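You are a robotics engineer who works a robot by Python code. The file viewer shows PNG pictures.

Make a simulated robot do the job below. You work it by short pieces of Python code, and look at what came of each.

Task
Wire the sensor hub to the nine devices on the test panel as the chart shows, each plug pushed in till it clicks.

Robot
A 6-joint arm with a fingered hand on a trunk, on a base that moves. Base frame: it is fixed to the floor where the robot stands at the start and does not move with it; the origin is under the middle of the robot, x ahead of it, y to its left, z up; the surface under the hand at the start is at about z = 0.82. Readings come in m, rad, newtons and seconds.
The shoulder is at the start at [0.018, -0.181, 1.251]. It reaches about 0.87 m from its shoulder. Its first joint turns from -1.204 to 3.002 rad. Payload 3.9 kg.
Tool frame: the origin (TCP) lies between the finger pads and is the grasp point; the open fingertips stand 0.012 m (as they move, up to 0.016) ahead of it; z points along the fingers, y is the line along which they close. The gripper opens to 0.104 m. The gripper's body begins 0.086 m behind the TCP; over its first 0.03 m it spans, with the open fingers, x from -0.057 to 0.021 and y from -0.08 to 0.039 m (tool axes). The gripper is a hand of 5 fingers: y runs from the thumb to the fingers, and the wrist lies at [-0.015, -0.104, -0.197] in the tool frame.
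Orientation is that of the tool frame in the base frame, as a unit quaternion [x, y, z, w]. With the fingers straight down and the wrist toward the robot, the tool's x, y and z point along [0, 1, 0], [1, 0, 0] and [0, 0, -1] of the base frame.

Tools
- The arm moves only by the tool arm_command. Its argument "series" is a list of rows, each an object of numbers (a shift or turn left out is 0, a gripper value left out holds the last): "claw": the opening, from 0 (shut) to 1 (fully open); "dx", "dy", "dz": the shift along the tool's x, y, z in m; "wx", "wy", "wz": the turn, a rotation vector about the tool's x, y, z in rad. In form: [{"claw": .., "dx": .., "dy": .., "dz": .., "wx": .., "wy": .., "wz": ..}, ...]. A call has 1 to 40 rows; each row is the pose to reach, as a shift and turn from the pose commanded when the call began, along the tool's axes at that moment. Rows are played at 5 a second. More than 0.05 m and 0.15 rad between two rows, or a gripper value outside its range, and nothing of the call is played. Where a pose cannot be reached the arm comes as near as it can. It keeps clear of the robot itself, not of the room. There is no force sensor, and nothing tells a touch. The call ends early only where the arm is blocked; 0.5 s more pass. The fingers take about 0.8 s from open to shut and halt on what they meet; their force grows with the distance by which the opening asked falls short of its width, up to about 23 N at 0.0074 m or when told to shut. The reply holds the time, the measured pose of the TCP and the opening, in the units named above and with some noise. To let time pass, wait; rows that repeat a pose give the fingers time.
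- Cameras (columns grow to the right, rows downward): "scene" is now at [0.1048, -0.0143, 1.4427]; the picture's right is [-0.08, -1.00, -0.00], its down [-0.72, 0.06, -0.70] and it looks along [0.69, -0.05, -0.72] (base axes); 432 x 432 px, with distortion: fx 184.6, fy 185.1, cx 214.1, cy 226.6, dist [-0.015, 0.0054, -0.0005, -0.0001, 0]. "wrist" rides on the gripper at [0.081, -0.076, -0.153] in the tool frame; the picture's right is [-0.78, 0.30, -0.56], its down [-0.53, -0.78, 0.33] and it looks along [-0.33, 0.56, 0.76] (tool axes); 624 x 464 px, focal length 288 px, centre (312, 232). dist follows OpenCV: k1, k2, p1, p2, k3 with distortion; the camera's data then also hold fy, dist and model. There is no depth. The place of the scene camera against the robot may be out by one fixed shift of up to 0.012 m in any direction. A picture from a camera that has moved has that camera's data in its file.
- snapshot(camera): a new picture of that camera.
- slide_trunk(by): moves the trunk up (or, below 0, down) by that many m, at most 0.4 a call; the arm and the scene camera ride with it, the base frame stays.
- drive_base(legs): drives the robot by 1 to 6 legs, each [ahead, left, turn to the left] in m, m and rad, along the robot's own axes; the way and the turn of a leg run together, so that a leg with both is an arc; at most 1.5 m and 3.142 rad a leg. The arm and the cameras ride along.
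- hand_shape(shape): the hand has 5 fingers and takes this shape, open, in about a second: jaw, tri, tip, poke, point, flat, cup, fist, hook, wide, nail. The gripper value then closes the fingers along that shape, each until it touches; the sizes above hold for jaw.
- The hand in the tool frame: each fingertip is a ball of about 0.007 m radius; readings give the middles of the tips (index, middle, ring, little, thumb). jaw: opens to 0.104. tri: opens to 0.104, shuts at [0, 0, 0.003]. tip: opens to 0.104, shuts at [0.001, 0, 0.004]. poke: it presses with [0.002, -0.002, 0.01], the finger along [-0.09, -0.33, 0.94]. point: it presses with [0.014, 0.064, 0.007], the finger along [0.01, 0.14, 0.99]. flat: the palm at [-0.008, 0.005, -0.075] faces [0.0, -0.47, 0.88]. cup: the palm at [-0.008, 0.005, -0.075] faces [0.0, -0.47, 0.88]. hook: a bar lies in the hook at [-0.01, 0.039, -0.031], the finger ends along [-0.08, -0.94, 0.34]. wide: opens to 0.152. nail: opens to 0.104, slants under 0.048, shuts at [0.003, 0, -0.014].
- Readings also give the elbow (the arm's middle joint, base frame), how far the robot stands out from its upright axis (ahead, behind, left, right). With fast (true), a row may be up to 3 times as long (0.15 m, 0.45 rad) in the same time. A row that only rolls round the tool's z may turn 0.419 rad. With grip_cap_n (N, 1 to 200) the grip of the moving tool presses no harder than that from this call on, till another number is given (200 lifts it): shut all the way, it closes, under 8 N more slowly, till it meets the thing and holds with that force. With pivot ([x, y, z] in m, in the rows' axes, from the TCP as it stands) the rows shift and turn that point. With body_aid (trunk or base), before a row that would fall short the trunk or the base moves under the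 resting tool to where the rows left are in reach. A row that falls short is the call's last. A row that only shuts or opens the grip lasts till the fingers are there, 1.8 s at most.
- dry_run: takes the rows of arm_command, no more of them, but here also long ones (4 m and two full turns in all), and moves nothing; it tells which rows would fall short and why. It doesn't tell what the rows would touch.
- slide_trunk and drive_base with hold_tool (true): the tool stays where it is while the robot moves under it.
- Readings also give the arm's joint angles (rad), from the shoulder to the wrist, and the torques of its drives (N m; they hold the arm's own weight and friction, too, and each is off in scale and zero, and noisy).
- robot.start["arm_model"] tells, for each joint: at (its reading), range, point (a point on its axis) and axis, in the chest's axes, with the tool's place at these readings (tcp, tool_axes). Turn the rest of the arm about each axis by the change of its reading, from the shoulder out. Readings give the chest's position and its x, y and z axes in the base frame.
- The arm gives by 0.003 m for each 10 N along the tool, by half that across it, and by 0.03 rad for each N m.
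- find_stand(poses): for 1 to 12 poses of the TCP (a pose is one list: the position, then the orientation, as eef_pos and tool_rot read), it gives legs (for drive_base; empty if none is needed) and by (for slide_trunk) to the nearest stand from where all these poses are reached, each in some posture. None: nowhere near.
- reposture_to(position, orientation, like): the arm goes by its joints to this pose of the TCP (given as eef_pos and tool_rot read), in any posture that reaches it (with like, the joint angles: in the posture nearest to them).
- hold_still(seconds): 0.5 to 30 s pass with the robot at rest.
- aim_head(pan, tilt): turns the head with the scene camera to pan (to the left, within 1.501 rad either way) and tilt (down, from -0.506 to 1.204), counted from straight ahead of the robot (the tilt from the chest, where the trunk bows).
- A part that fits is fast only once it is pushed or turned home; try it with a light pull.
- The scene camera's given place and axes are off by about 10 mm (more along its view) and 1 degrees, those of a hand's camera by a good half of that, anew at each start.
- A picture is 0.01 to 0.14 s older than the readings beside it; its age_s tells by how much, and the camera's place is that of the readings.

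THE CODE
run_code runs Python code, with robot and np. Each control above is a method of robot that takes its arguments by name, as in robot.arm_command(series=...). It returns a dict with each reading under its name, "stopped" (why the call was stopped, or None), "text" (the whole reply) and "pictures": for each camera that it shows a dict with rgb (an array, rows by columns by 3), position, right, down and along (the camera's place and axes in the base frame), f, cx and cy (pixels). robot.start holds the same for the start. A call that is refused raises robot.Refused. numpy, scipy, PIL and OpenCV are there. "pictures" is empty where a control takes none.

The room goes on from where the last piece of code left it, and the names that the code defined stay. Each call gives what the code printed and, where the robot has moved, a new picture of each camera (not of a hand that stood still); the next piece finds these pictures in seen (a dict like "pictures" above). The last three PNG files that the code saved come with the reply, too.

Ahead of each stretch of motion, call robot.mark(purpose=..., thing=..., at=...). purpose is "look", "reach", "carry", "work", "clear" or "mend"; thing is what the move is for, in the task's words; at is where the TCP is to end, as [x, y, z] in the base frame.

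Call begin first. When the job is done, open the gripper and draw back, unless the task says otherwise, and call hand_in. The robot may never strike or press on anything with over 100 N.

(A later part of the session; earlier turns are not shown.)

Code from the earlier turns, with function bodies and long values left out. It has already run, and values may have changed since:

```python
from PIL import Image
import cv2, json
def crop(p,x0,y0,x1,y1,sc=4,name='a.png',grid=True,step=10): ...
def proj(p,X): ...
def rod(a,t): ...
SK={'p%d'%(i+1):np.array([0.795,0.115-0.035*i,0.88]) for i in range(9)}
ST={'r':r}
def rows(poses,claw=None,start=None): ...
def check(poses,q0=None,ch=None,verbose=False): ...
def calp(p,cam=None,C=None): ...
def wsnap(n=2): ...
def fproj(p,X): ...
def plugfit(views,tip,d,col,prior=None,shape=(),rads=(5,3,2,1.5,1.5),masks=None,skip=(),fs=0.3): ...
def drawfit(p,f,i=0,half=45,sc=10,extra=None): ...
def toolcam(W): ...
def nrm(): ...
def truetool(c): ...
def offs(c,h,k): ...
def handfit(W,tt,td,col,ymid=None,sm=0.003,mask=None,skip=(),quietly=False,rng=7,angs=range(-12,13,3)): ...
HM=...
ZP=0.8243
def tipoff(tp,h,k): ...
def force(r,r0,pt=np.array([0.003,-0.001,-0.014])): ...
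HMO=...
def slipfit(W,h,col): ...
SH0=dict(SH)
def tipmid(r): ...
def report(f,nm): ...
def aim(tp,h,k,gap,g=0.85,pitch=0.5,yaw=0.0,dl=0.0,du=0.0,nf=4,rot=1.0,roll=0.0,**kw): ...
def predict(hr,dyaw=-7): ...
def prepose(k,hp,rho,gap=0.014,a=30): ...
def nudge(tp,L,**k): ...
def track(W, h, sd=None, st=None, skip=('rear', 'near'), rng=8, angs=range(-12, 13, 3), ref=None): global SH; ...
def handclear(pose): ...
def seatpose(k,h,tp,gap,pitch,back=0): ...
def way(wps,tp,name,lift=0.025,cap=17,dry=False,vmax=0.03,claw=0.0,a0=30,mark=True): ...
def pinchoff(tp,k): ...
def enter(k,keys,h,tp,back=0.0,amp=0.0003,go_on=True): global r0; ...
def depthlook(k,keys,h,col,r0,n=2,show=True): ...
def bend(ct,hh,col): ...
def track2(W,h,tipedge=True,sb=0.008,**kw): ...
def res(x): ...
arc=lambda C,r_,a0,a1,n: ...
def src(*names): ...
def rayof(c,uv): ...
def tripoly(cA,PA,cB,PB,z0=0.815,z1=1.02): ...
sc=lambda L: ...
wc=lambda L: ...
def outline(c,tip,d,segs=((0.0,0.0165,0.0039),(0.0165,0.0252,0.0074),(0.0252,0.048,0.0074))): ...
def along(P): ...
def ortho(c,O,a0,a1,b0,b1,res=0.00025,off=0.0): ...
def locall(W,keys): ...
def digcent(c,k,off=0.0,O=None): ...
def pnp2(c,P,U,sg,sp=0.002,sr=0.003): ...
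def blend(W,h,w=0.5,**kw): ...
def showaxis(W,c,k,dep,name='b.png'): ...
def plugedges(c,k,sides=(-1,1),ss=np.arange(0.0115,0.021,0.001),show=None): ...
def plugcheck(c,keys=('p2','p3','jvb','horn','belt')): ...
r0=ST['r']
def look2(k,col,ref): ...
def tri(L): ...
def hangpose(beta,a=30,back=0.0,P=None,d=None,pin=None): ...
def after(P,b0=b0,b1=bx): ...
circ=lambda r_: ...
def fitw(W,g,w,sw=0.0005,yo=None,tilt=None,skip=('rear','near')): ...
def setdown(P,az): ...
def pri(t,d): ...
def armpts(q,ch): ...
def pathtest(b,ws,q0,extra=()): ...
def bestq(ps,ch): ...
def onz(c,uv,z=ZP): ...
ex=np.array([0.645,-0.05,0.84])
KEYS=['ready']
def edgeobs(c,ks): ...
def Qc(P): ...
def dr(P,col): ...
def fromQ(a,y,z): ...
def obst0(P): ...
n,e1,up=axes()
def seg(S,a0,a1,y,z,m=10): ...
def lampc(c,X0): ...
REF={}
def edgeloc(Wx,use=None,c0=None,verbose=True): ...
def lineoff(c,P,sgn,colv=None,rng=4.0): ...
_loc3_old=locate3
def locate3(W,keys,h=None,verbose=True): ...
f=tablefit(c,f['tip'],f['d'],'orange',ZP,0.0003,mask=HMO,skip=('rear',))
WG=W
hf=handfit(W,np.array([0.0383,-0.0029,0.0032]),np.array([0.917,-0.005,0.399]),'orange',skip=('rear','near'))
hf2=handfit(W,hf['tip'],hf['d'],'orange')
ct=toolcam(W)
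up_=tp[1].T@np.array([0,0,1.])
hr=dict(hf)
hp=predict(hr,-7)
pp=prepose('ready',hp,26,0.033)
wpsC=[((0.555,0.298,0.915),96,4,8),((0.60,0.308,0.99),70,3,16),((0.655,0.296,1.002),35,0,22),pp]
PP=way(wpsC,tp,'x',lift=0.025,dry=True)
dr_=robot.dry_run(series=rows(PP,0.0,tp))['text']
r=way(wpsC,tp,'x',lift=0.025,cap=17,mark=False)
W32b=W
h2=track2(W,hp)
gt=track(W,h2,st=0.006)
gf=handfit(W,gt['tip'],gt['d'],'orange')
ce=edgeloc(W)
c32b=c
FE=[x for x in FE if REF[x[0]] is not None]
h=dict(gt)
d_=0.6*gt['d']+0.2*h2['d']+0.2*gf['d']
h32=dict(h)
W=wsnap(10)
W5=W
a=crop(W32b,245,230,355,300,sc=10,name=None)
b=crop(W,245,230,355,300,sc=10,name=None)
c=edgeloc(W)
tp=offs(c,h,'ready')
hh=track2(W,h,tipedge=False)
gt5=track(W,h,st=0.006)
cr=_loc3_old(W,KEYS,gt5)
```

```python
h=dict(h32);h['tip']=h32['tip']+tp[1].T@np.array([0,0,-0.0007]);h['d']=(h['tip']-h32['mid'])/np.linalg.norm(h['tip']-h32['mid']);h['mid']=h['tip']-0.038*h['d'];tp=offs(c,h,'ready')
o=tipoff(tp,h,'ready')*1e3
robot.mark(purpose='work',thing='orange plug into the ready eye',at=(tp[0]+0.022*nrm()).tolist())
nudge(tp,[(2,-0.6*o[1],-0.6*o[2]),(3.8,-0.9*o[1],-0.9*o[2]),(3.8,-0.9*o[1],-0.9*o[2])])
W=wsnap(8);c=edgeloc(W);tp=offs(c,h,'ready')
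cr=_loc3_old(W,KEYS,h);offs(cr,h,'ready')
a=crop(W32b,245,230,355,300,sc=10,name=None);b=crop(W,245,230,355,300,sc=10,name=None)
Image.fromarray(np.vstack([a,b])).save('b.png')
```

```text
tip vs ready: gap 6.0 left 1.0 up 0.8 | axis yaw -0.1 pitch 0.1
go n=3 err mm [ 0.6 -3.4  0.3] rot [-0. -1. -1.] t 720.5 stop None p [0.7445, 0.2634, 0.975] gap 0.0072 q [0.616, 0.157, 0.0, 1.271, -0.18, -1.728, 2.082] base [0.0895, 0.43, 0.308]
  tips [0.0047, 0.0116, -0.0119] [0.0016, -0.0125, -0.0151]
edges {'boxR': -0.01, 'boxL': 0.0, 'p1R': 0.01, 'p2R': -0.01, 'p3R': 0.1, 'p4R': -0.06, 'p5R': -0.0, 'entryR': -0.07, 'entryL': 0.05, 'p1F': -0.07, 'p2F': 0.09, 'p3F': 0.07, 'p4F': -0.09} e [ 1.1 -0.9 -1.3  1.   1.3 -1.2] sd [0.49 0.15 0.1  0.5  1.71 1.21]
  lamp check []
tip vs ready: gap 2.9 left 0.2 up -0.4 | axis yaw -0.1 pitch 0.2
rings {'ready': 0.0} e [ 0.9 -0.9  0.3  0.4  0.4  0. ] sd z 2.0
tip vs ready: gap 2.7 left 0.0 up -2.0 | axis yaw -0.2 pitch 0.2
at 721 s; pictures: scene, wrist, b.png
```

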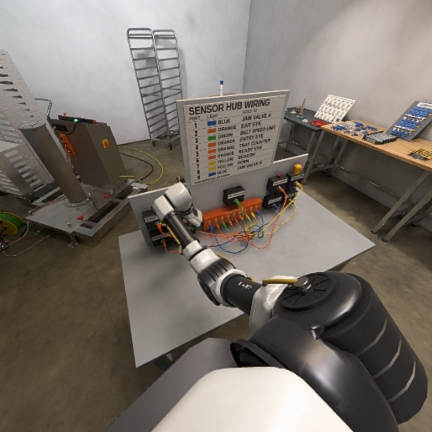

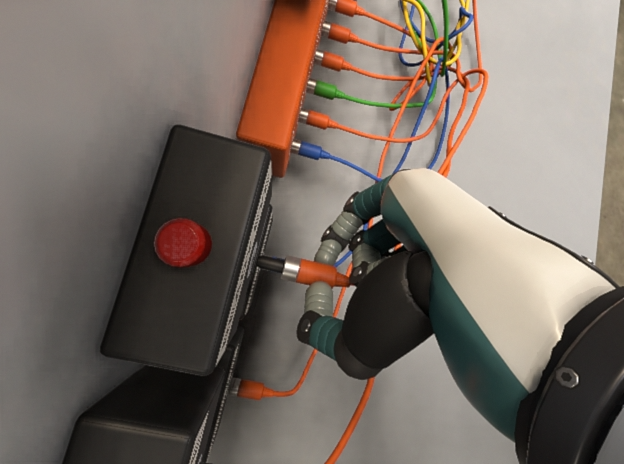

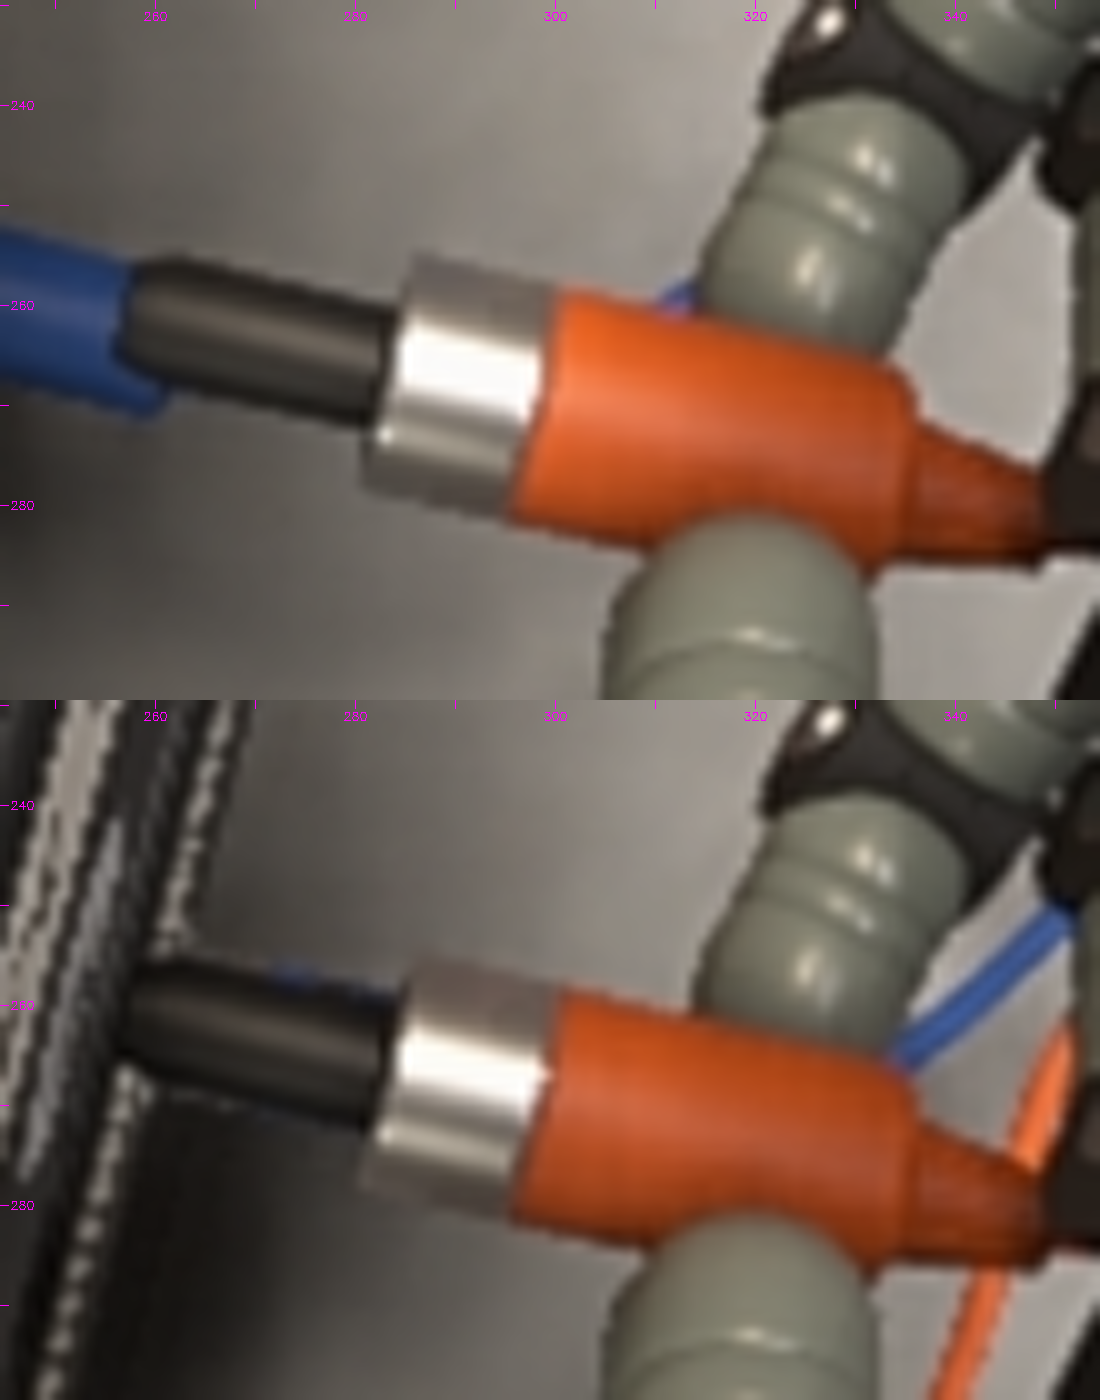

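```python
h['tip']=h['tip']+tp[1].T@np.array([0,0,-0.00015]);h['mid']=h['tip']-0.038*h['d'];h['rms']=0.25
print(pinchoff(tp,'ready'))
W,c,tp,dep=enter('ready',KEYS,h,tp,back=3,go_on=False)
if W is not None:
    print(ST['r']['finger_gap'],ST['r']['fingertips'][0],ST['r']['fingertips'][4],pinchoff(tp,'ready'));showaxis(W,c,'ready',dep)
```

```text
[-42.8277  -1.0999  -2.3683]
{'ok': True, 'marg': np.float64(0.31), 'step': np.float64(0.05), 'arm': np.float64(0.097), 'hand': np.float64(0.023), 'q': array([ 0.64,  0.17,  0.  ,  1.22, -0.16, -1.7 ,  2.08])} {'ok': True, 'marg': np.float64(0.37), 'step': np.float64(0.1), 'arm': np.float64(0.093), 'hand': np.float64(0.019), 'q': array([ 0.66,  0.17,  0.  ,  1.18, -0.19, -1.64,  2.11])}
go n=6 err mm [ 2.3 -2.5 -0.1] rot [ 1.  0. -2.] t 722.1 stop None p [0.7496, 0.2623, 0.9753] gap 0.0072 q [0.637, 0.159, 0.0, 1.234, -0.18, -1.714, 2.082] base [0.0894, 0.43, 0.308]
  tips [0.0035, 0.0102, -0.0131] [0.0008, -0.0129, -0.0159]
depth 0.4 | slip 1.2 yaw 2.0 | tip left -1.8 up -0.0 | rms 0.49 rings ['boxR', 'p1R', 'p2R', 'p3R', 'p4R', 'p5R', 'entryR', 'entryL', 'p1F', 'p2F', 'p3F', 'p4F'] | F [ 6.7 -0.6  0.1]
NOT IN
0.0072 [0.0035, 0.0102, -0.0131] [0.0008, -0.0129, -0.0159] [-39.3928  -1.1159  -0.2738]
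at 722 s; pictures: scene, wrist, a.png, b.png
```

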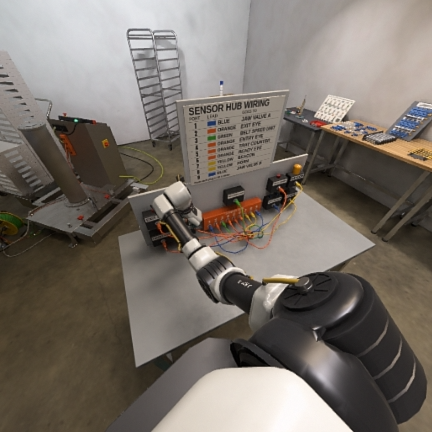

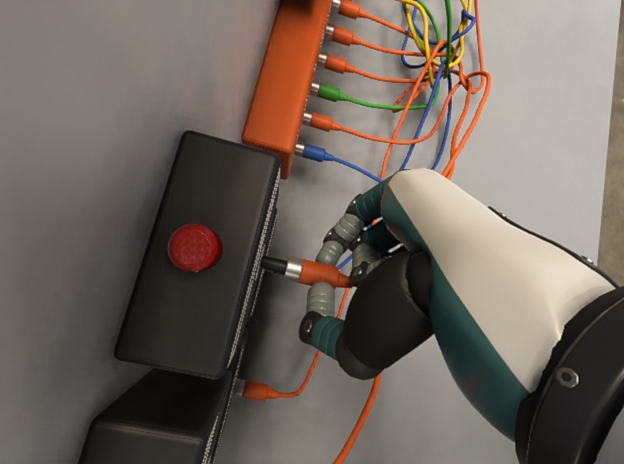

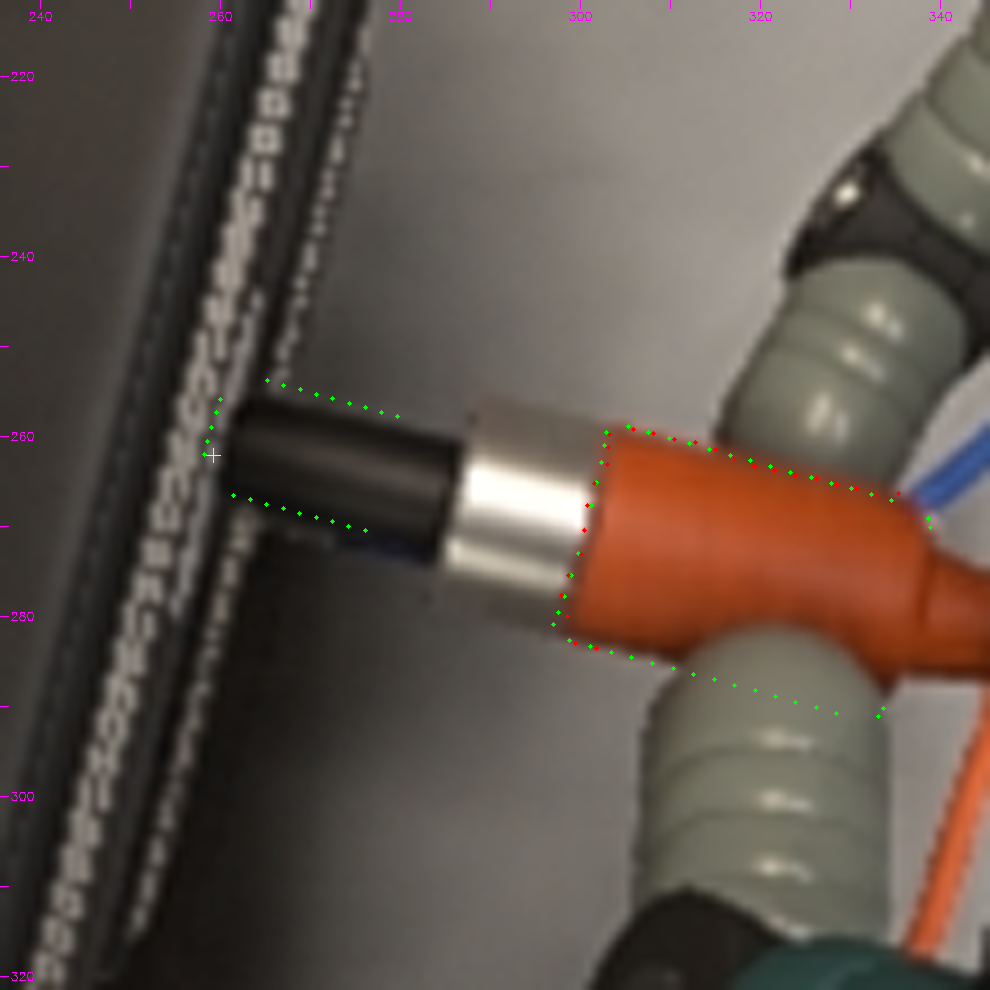

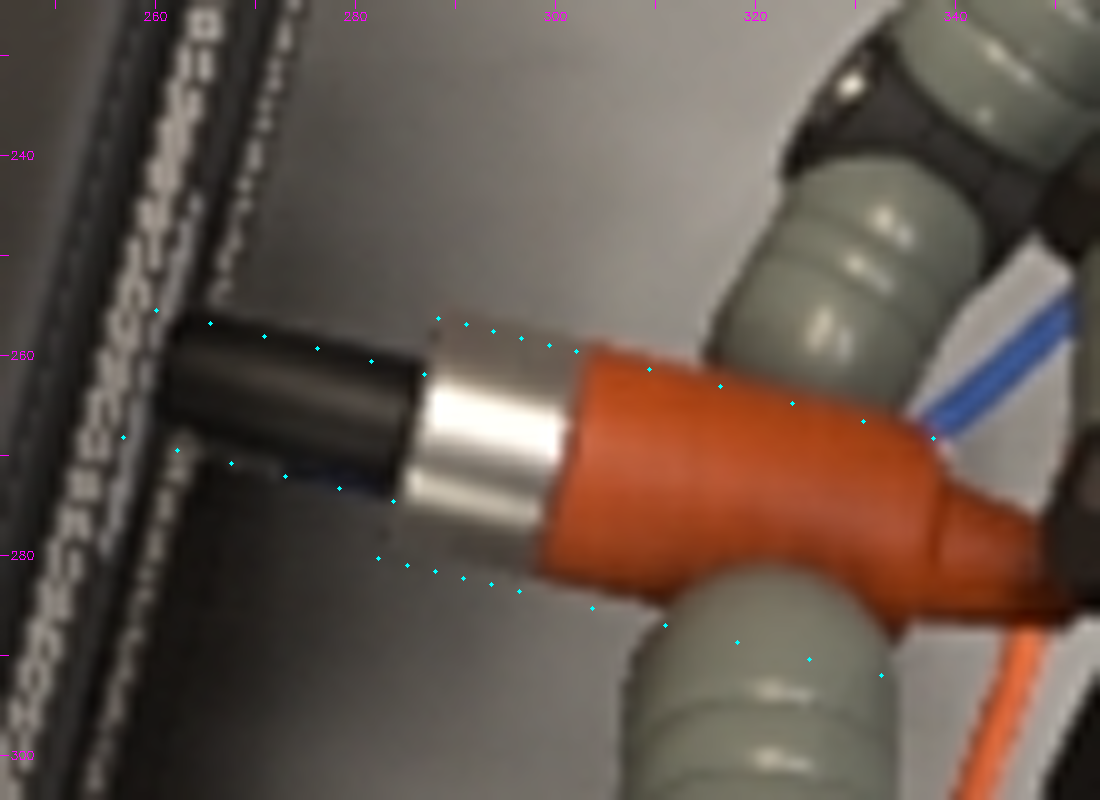

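```python
W=wsnap(16);WT=W;c=edgeloc(W);tp=truetool(c)
print('unloaded h:',tipoff(tp,h,'ready')*1e3,' h32:',tipoff(tp,h32,'ready')*1e3,'kin:',tipoff(truetool(calp(W)),h32,'ready')*1e3)
ct=toolcam(W);SH=dict(SH0)
hs=slipfit(W,h,'orange');print('bend',np.degrees(bend(ct,hs,'orange')[:2]).round(1),'before',np.degrees(bend(toolcam(W5),h,'orange')[:2]).round(1),np.degrees(bend(toolcam(W32b),h,'orange')[:2]).round(1))
def enh(W,x0,y0,x1,y1,sc,gam=0.55):
    V=dict(W);V['rgb']=(255*(np.clip(W['rgb'].astype(float),0,255)/255)**gam).astype(np.uint8);return crop(V,x0,y0,x1,y1,sc=sc,name=None)
im=enh(W,245,235,315,290,18)
n=nrm();e1=np.cross([0,0,1.],n)
for rr in(0.0045,0.011):
    for a in np.radians(np.arange(0,360,15)):
        u=fproj(c,(SK['ready']+rr*(np.cos(a)*e1+np.sin(a)*up))[None])[0];cv2.circle(im,(int((u[0]-245+.5)*18),int((u[1]-235+.5)*18)),2,(0,255,255) if np.sin(a)>0 else (255,255,0),-1)
Image.fromarray(im).save('a.png');Image.fromarray(enh(W,245,235,315,290,18)).save('b.png')
print(c['position']-SK['ready'])
```

```text
edges {'boxR': -0.0, 'boxL': -0.0, 'p1R': 0.03, 'p2R': 0.02, 'p3R': 0.05, 'p4R': -0.06, 'p5R': -0.02, 'entryR': -0.05, 'entryL': 0.04, 'p1F': -0.05, 'p2F': 0.12, 'p3F': -0.03, 'p4F': -0.02} e [ 1.8 -1.4 -1.1  1.4  0.9 -1.3] sd [0.48 0.14 0.09 0.49 1.69 1.13]
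  lamp check []
unloaded h: [-1.5445 -0.6251  0.4863]  h32: [-1.5442 -0.6252  1.3363] kin: [-2.9383  1.2041 -0.1748]
bend [-4.4 -4.5] before [-3.7 -4.9] [-4.4 -4.9]
[-0.0087 -0.0006  0.1756]
at 722 s; pictures: a.png, b.png
```

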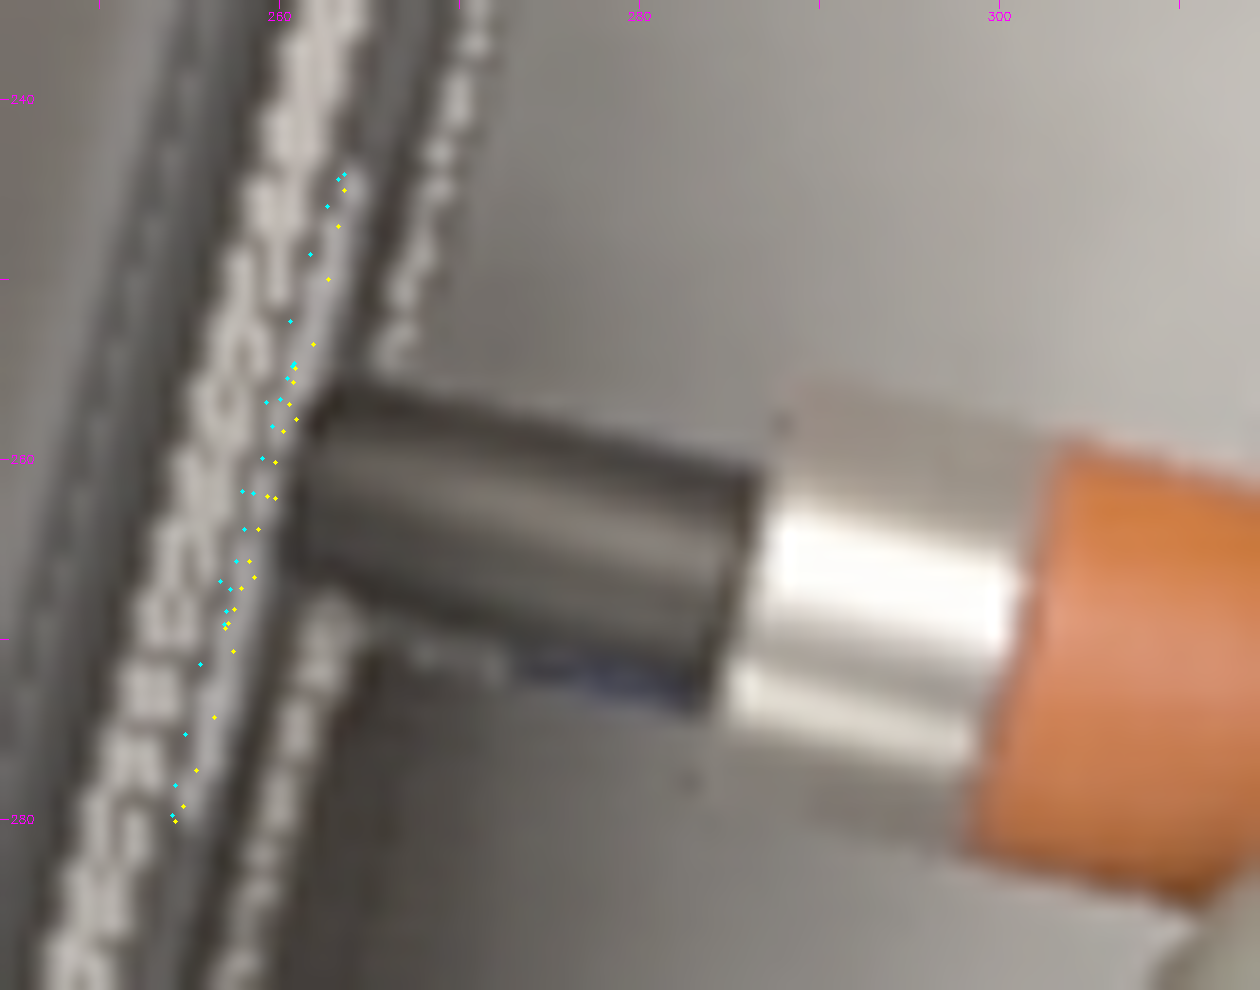

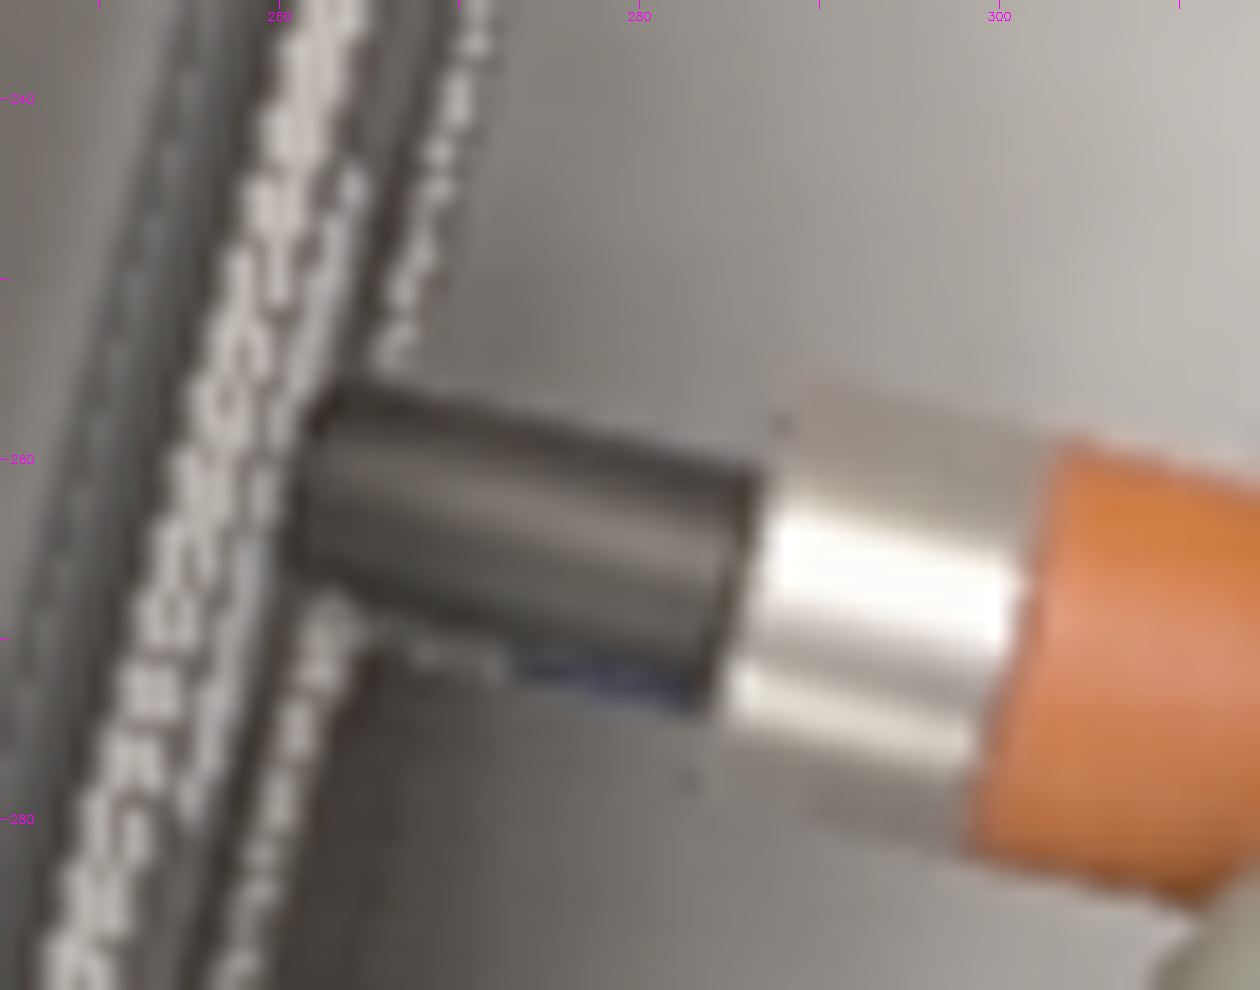

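```python
ch_=f['cW'];SH=dict(SH0)
fl=plugfit([ch_],f['tip'],f['d'],'orange',prior=lambda t,d:[(t[2]-0.03*d[2]-ZP)/0.00005,(d[2]+0.0)/0.002],rads=(1.5,1.5),masks=[HMO],skip=('rear',))
print('flat fit rms %.2f'%fl['rms'],'bend meas, model',np.degrees(bend(ch_,fl,'orange')[:2]).round(1))
fs=plugfit([ch_],fl['tip'],fl['d'],'orange',prior=lambda t,d:[(t[2]-0.03*d[2]-ZP)/0.00005,(d[2]+0.0)/0.002],shape=('s1','s2','rb','rp'),rads=(1.5,1.5),masks=[HMO],skip=('rear',))
print({k:round(float(fs['sh'][k])*1e3,2) for k in('s1','s2','rb','rp')},{k:round(float(SH0[k])*1e3,2) for k in('s1','s2','rb','rp')},fs['rms'])
SH=dict(SH0)
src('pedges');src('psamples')
for nm,Wx,h0 in(('WG',WG,hr),('W32b',W32b,h32)):
    for shn,sh in(('SH0',SH0),('hover',fs['sh'])):
        SH=dict(sh);x=handfit(Wx,h0['tip'],h0['d'],'orange',skip=('rear','near'),quietly=True);x['fm']=tipmid(Wx['rd']);report(x,nm+' '+shn)
SH=dict(SH0)
```

```text
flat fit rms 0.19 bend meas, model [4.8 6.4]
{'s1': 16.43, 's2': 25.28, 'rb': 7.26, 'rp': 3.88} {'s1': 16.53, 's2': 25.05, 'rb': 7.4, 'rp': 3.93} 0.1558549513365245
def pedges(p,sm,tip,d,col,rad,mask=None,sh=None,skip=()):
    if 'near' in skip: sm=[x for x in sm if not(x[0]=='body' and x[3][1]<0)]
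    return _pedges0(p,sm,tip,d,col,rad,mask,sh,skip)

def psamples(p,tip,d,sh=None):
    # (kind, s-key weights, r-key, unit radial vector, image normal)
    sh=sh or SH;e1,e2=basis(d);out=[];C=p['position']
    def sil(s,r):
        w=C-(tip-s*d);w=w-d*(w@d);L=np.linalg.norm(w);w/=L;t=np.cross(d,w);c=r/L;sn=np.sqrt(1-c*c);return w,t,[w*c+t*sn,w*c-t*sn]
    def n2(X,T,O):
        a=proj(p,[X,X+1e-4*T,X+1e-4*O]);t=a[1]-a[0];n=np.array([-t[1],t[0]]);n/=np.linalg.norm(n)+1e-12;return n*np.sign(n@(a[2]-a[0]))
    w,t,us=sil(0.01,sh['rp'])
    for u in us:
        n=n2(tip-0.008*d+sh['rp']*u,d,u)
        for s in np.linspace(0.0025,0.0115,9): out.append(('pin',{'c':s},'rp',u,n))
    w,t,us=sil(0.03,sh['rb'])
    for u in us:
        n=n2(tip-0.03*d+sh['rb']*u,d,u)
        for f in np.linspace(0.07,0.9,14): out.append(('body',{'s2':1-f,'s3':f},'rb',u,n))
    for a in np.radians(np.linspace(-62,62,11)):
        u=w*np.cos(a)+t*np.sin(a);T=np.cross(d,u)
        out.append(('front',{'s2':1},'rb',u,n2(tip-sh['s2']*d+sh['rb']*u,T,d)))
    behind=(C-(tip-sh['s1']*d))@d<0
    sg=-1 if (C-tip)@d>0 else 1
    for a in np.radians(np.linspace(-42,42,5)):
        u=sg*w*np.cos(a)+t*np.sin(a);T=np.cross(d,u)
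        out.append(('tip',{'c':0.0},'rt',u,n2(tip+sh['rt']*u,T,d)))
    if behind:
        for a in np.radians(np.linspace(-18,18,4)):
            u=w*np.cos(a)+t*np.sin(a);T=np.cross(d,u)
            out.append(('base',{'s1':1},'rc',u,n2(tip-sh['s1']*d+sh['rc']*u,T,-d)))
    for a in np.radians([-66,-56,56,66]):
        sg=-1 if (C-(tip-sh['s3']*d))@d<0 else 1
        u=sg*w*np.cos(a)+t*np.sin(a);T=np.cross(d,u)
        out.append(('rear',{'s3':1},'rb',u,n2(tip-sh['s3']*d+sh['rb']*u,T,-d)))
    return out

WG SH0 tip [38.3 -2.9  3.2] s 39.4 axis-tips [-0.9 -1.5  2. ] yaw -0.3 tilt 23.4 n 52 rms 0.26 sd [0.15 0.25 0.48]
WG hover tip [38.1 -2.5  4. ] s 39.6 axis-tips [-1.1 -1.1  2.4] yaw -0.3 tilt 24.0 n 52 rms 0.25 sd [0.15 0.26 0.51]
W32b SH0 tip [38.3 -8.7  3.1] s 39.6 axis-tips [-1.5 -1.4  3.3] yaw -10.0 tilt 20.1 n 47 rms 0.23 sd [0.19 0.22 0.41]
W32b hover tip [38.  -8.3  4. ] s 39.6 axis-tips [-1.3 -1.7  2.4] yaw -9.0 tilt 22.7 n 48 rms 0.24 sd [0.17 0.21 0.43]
at 722 s; pictures: none, as the robot has not moved
```

```python
robot.mark(purpose='mend',thing='orange plug into the ready eye',at=(tp[0]-0.004*nrm()).tolist())
nudge(tp,[(-3,0,0),(-5.5,0.2,0.3),(-6.2,0.5,1.4),(-6.2,0.5,1.4)])
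W=wsnap(10);c=edgeloc(W);tp=offs(c,h32,'ready');print(force(ST['r'],r0)[0],ST['r']['finger_gap'])
hs=slipfit(W,h,'orange');print('bend',np.degrees(bend(toolcam(W),hs,'orange')[:2]).round(1))
gt6=track(W,h32,st=0.006);offs(c,gt6,'ready')
a=enh(W5,245,230,355,300,10,0.7);b=enh(W,245,230,355,300,10,0.7)
Image.fromarray(np.vstack([a,b])).save('b.png');Image.fromarray(drawfit(gt6['cW'],gt6,0,55,9,extra=[proj(c,SK['ready'])])).save('a.png')
```

```text
go n=4 err mm [-4.2 -2.2  0.8] rot [-0. -1. -0.] t 723.1 stop None p [0.7469, 0.2619, 0.9764] gap 0.0064 q [0.621, 0.161, 0.0, 1.267, -0.178, -1.728, 2.08] base [0.0896, 0.43, 0.308]
  tips [0.0042, 0.0106, -0.0125] [0.0021, -0.0128, -0.0151]
edges {'boxR': -0.01, 'boxL': 0.01, 'p1R': 0.04, 'p2R': -0.06, 'p3R': 0.05, 'p4R': -0.03, 'p5R': 0.02, 'entryR': -0.1, 'entryL': 0.07, 'p1F': -0.02, 'p2F': 0.06, 'p3F': -0.03, 'p4F': -0.01} e [ 0.7 -0.7 -0.3  1.2  1.7 -0.5] sd [0.5  0.15 0.1  0.51 1.75 1.09]
  lamp check []
tip vs ready: gap 1.1 left -0.9 up 2.0 | axis yaw -0.1 pitch 1.2
[ 0.2 -0.2 -0.3] 0.0064
bend [-3.4 -3.6]
track tip [38.7 -8.3  2.7] s 39.8 axis-tips [-1.  -1.9  1.8] yaw -7.6 tilt 22.0 n 45 rms 0.27 sd [0.15 0.19 0.35]
   tip off ref plane: free -0.8 used -0.8 (tip edges 5)
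tip vs ready: gap 0.8 left -1.6 up 2.1 | axis yaw -1.4 pitch 0.2
at 724 s; pictures: scene, wrist, b.png, a.png
```

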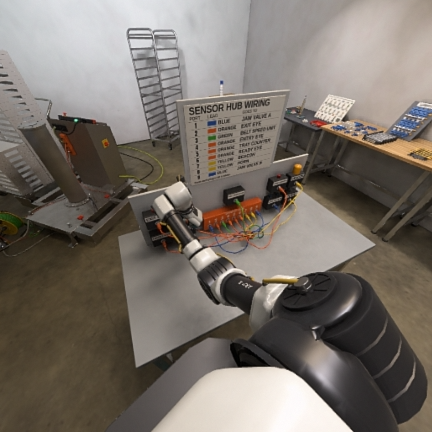

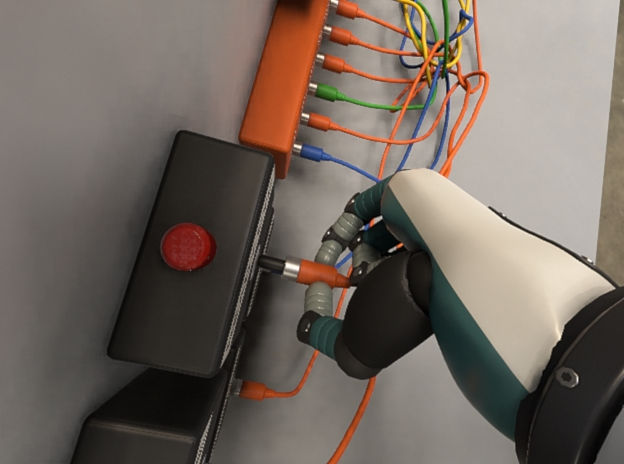

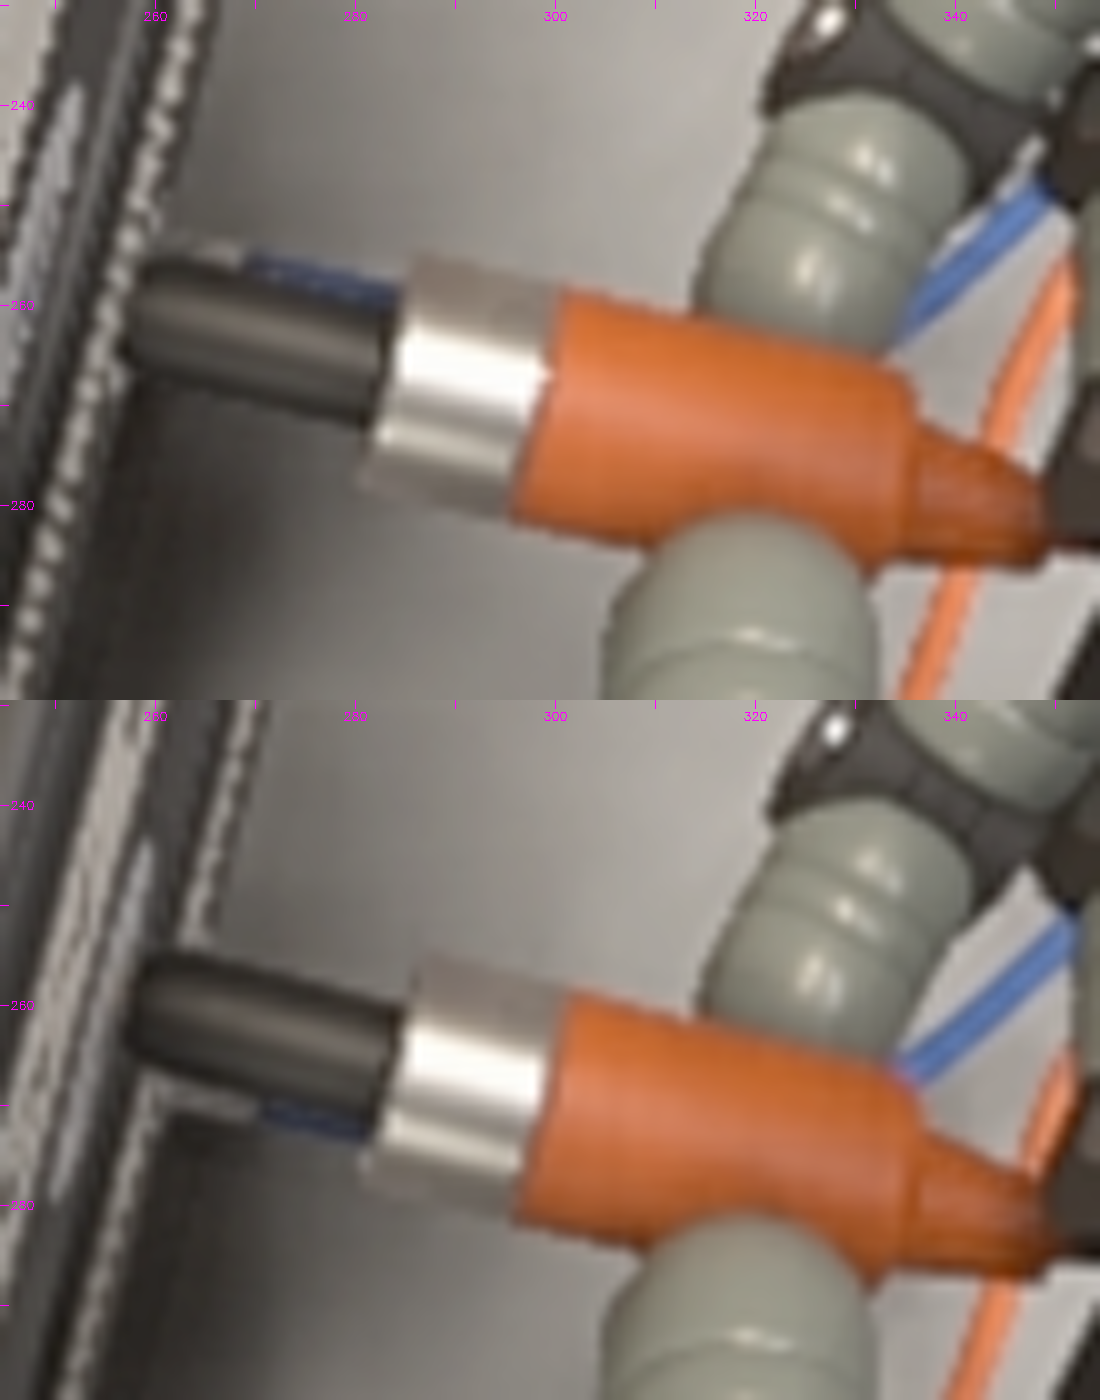

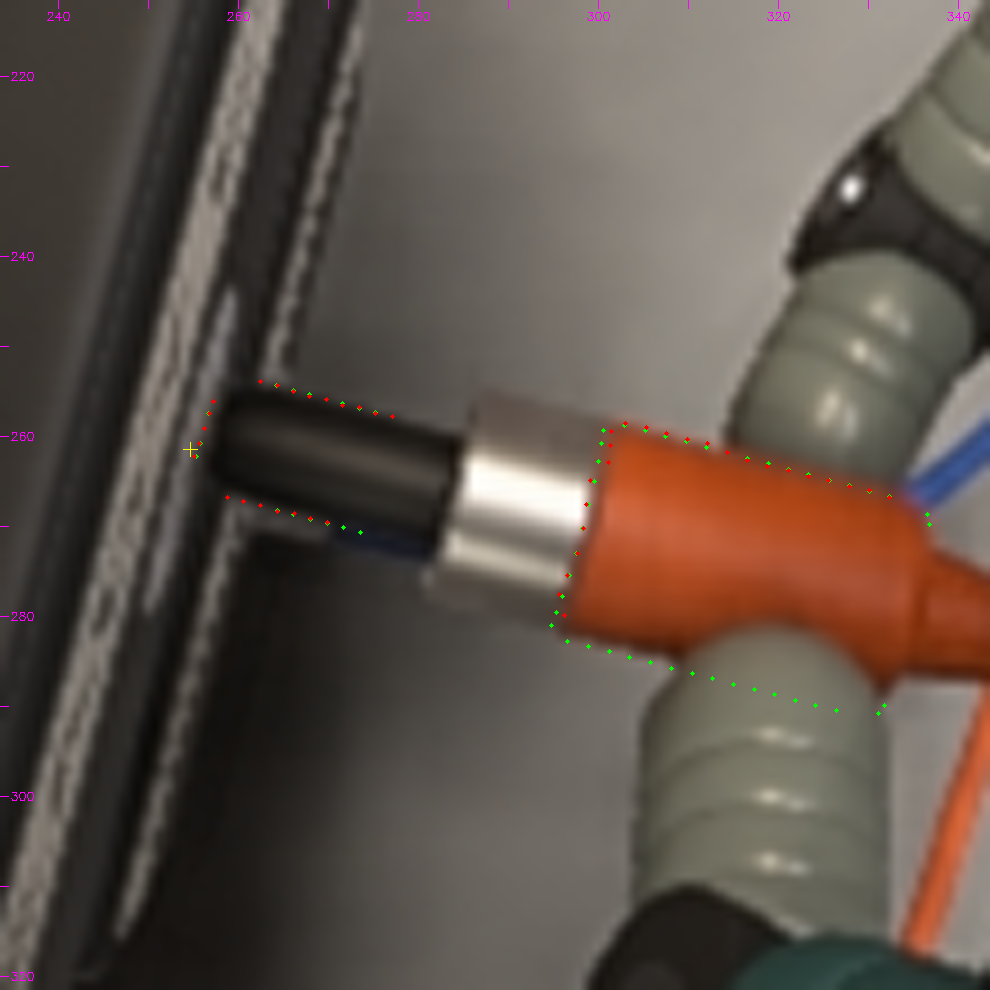

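```python
h6=dict(gt6);h6['tip']=gt6['tip']+tp[1].T@np.array([0,0,-0.0001])-0.0005*gt6['d'];h6['mid']=h6['tip']-0.038*h6['d']
nudge(tp,[(-0.2,1.2,0.3),(0,1.7,0.4),(0,1.7,0.4)])
W=wsnap(10);c=edgeloc(W);offs(c,h32,'ready');tp=offs(c,h6,'ready');print(force(ST['r'],r0)[0],ST['r']['finger_gap'])
gt7=track(W,h6,st=0.006);offs(c,gt7,'ready')
showaxis(W,c,'ready',-tipoff(tp,h6,'ready')[0],'b.png')
```

```text
go n=3 err mm [ 1.5 -3.2 -1.4] rot [ 0. -0. -1.] t 727.7 stop None p [0.7448, 0.2639, 0.9782] gap 0.0063 q [0.623, 0.155, 0.0, 1.269, -0.183, -1.731, 2.082] base [0.0895, 0.43, 0.308]
  tips [0.0042, 0.0106, -0.0125] [0.0017, -0.0138, -0.0155]
edges {'boxR': -0.01, 'boxL': 0.01, 'p1R': -0.04, 'p2R': 0.02, 'p3R': 0.05, 'p4R': -0.03, 'p5R': 0.01, 'entryR': -0.1, 'entryL': 0.07, 'p1F': -0.01, 'p2F': 0.04, 'p3F': 0.04, 'p4F': -0.06} e [-0.8 -0.5  0.4  2.2  0.7 -2.7] sd [0.51 0.15 0.1  0.52 1.76 1.15]
  lamp check []
tip vs ready: gap 1.7 left 1.4 up 3.0 | axis yaw -0.1 pitch 1.3
tip vs ready: gap 1.9 left 0.7 up 3.0 | axis yaw -1.4 pitch 0.3
[-0.2  0.1 -0.2] 0.0063
track tip [39.9 -9.8  0.6] s 40.5 axis-tips [-0.9 -1.4  2.1] yaw -9.7 tilt 18.3 n 40 rms 0.33 sd [0.12 0.18 0.32]
   tip off ref plane: free -3.2 used -3.2 (tip edges 5)
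tip vs ready: gap 1.0 left 1.0 up 5.9 | axis yaw -1.0 pitch 4.5
at 729 s; pictures: scene, wrist, b.png
```

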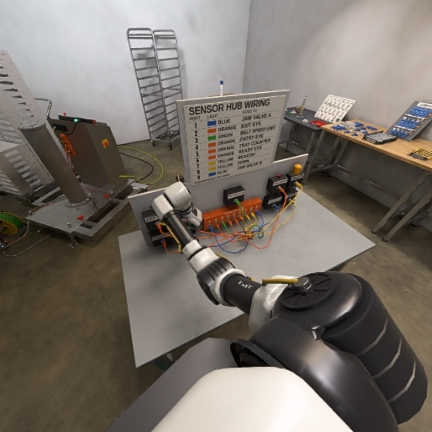

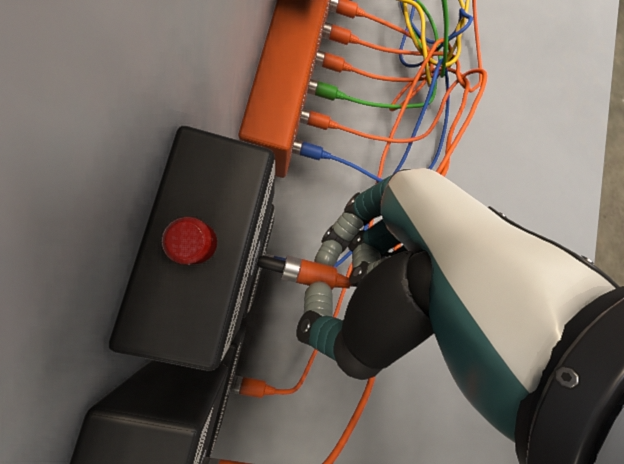

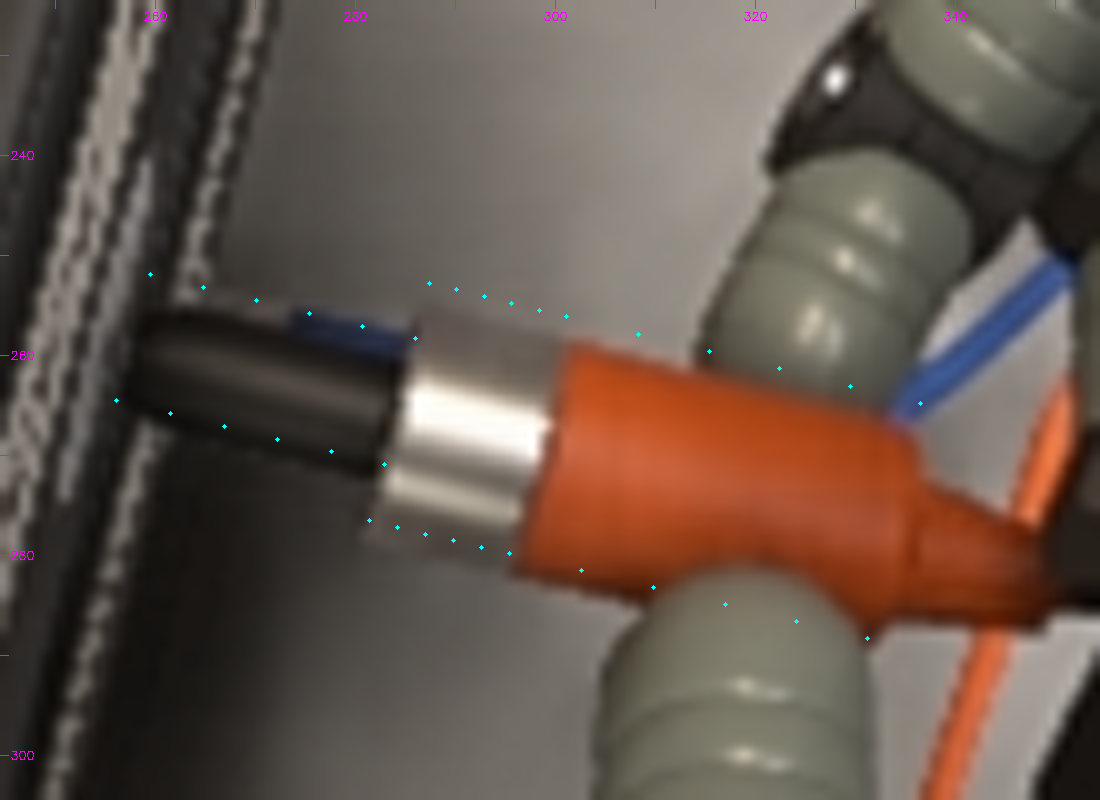

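```python
robot.mark(purpose='work',thing='orange plug into the ready eye',at=(tp[0]+0.018*nrm()).tolist())
h=dict(h6);h['tip']=h6['tip']+tp[1].T@np.array([0,0.0003,-0.0022]);h['d']=(h['tip']-h6['mid'])/np.linalg.norm(h['tip']-h6['mid']);h['mid']=h['tip']-0.038*h['d']
r0=ST['r']
nudge(tp,[(0.3,-0.6,-0.7),(1.2,-0.7,-0.9),(2.2,-0.7,-0.9),(3.3,-0.6,-0.8),(4.6,-0.6,-0.7),(6.2,-0.6,-0.6)])
W,c,hh,tp,dep=depthlook('ready',KEYS,h,'orange',r0,n=6)
print(ST['r']['finger_gap'],pinchoff(tp,'ready'),'unloaded h32',tipoff(tp,h32,'ready')*1e3);showaxis(W,c,'ready',dep,'b.png')
```

```text
go n=6 err mm [ 0.6 -3.3  0.5] rot [ 1.  1. -3.] t 730.1 stop None p [0.7513, 0.2641, 0.9763] gap 0.0063 q [0.641, 0.155, 0.0, 1.234, -0.183, -1.714, 2.082] base [0.0895, 0.43, 0.308]
  tips [0.0042, 0.0106, -0.0125] [0.0017, -0.0138, -0.0155]
depth 2.8 | slip 0.5 yaw 3.3 | tip left -0.9 up -1.5 | rms 0.32 rings ['boxR', 'boxL', 'p1R', 'p2R', 'p3R', 'p4R', 'p5R', 'entryR', 'entryL', 'p1F', 'p2F', 'p3F', 'p4F'] | F [1.5 0.  0.2]
0.0063 [-36.4152   1.0921  -0.1336] unloaded h32 [-3.6802  1.402   1.6475]
at 730 s; pictures: scene, wrist, a.png, b.png
```

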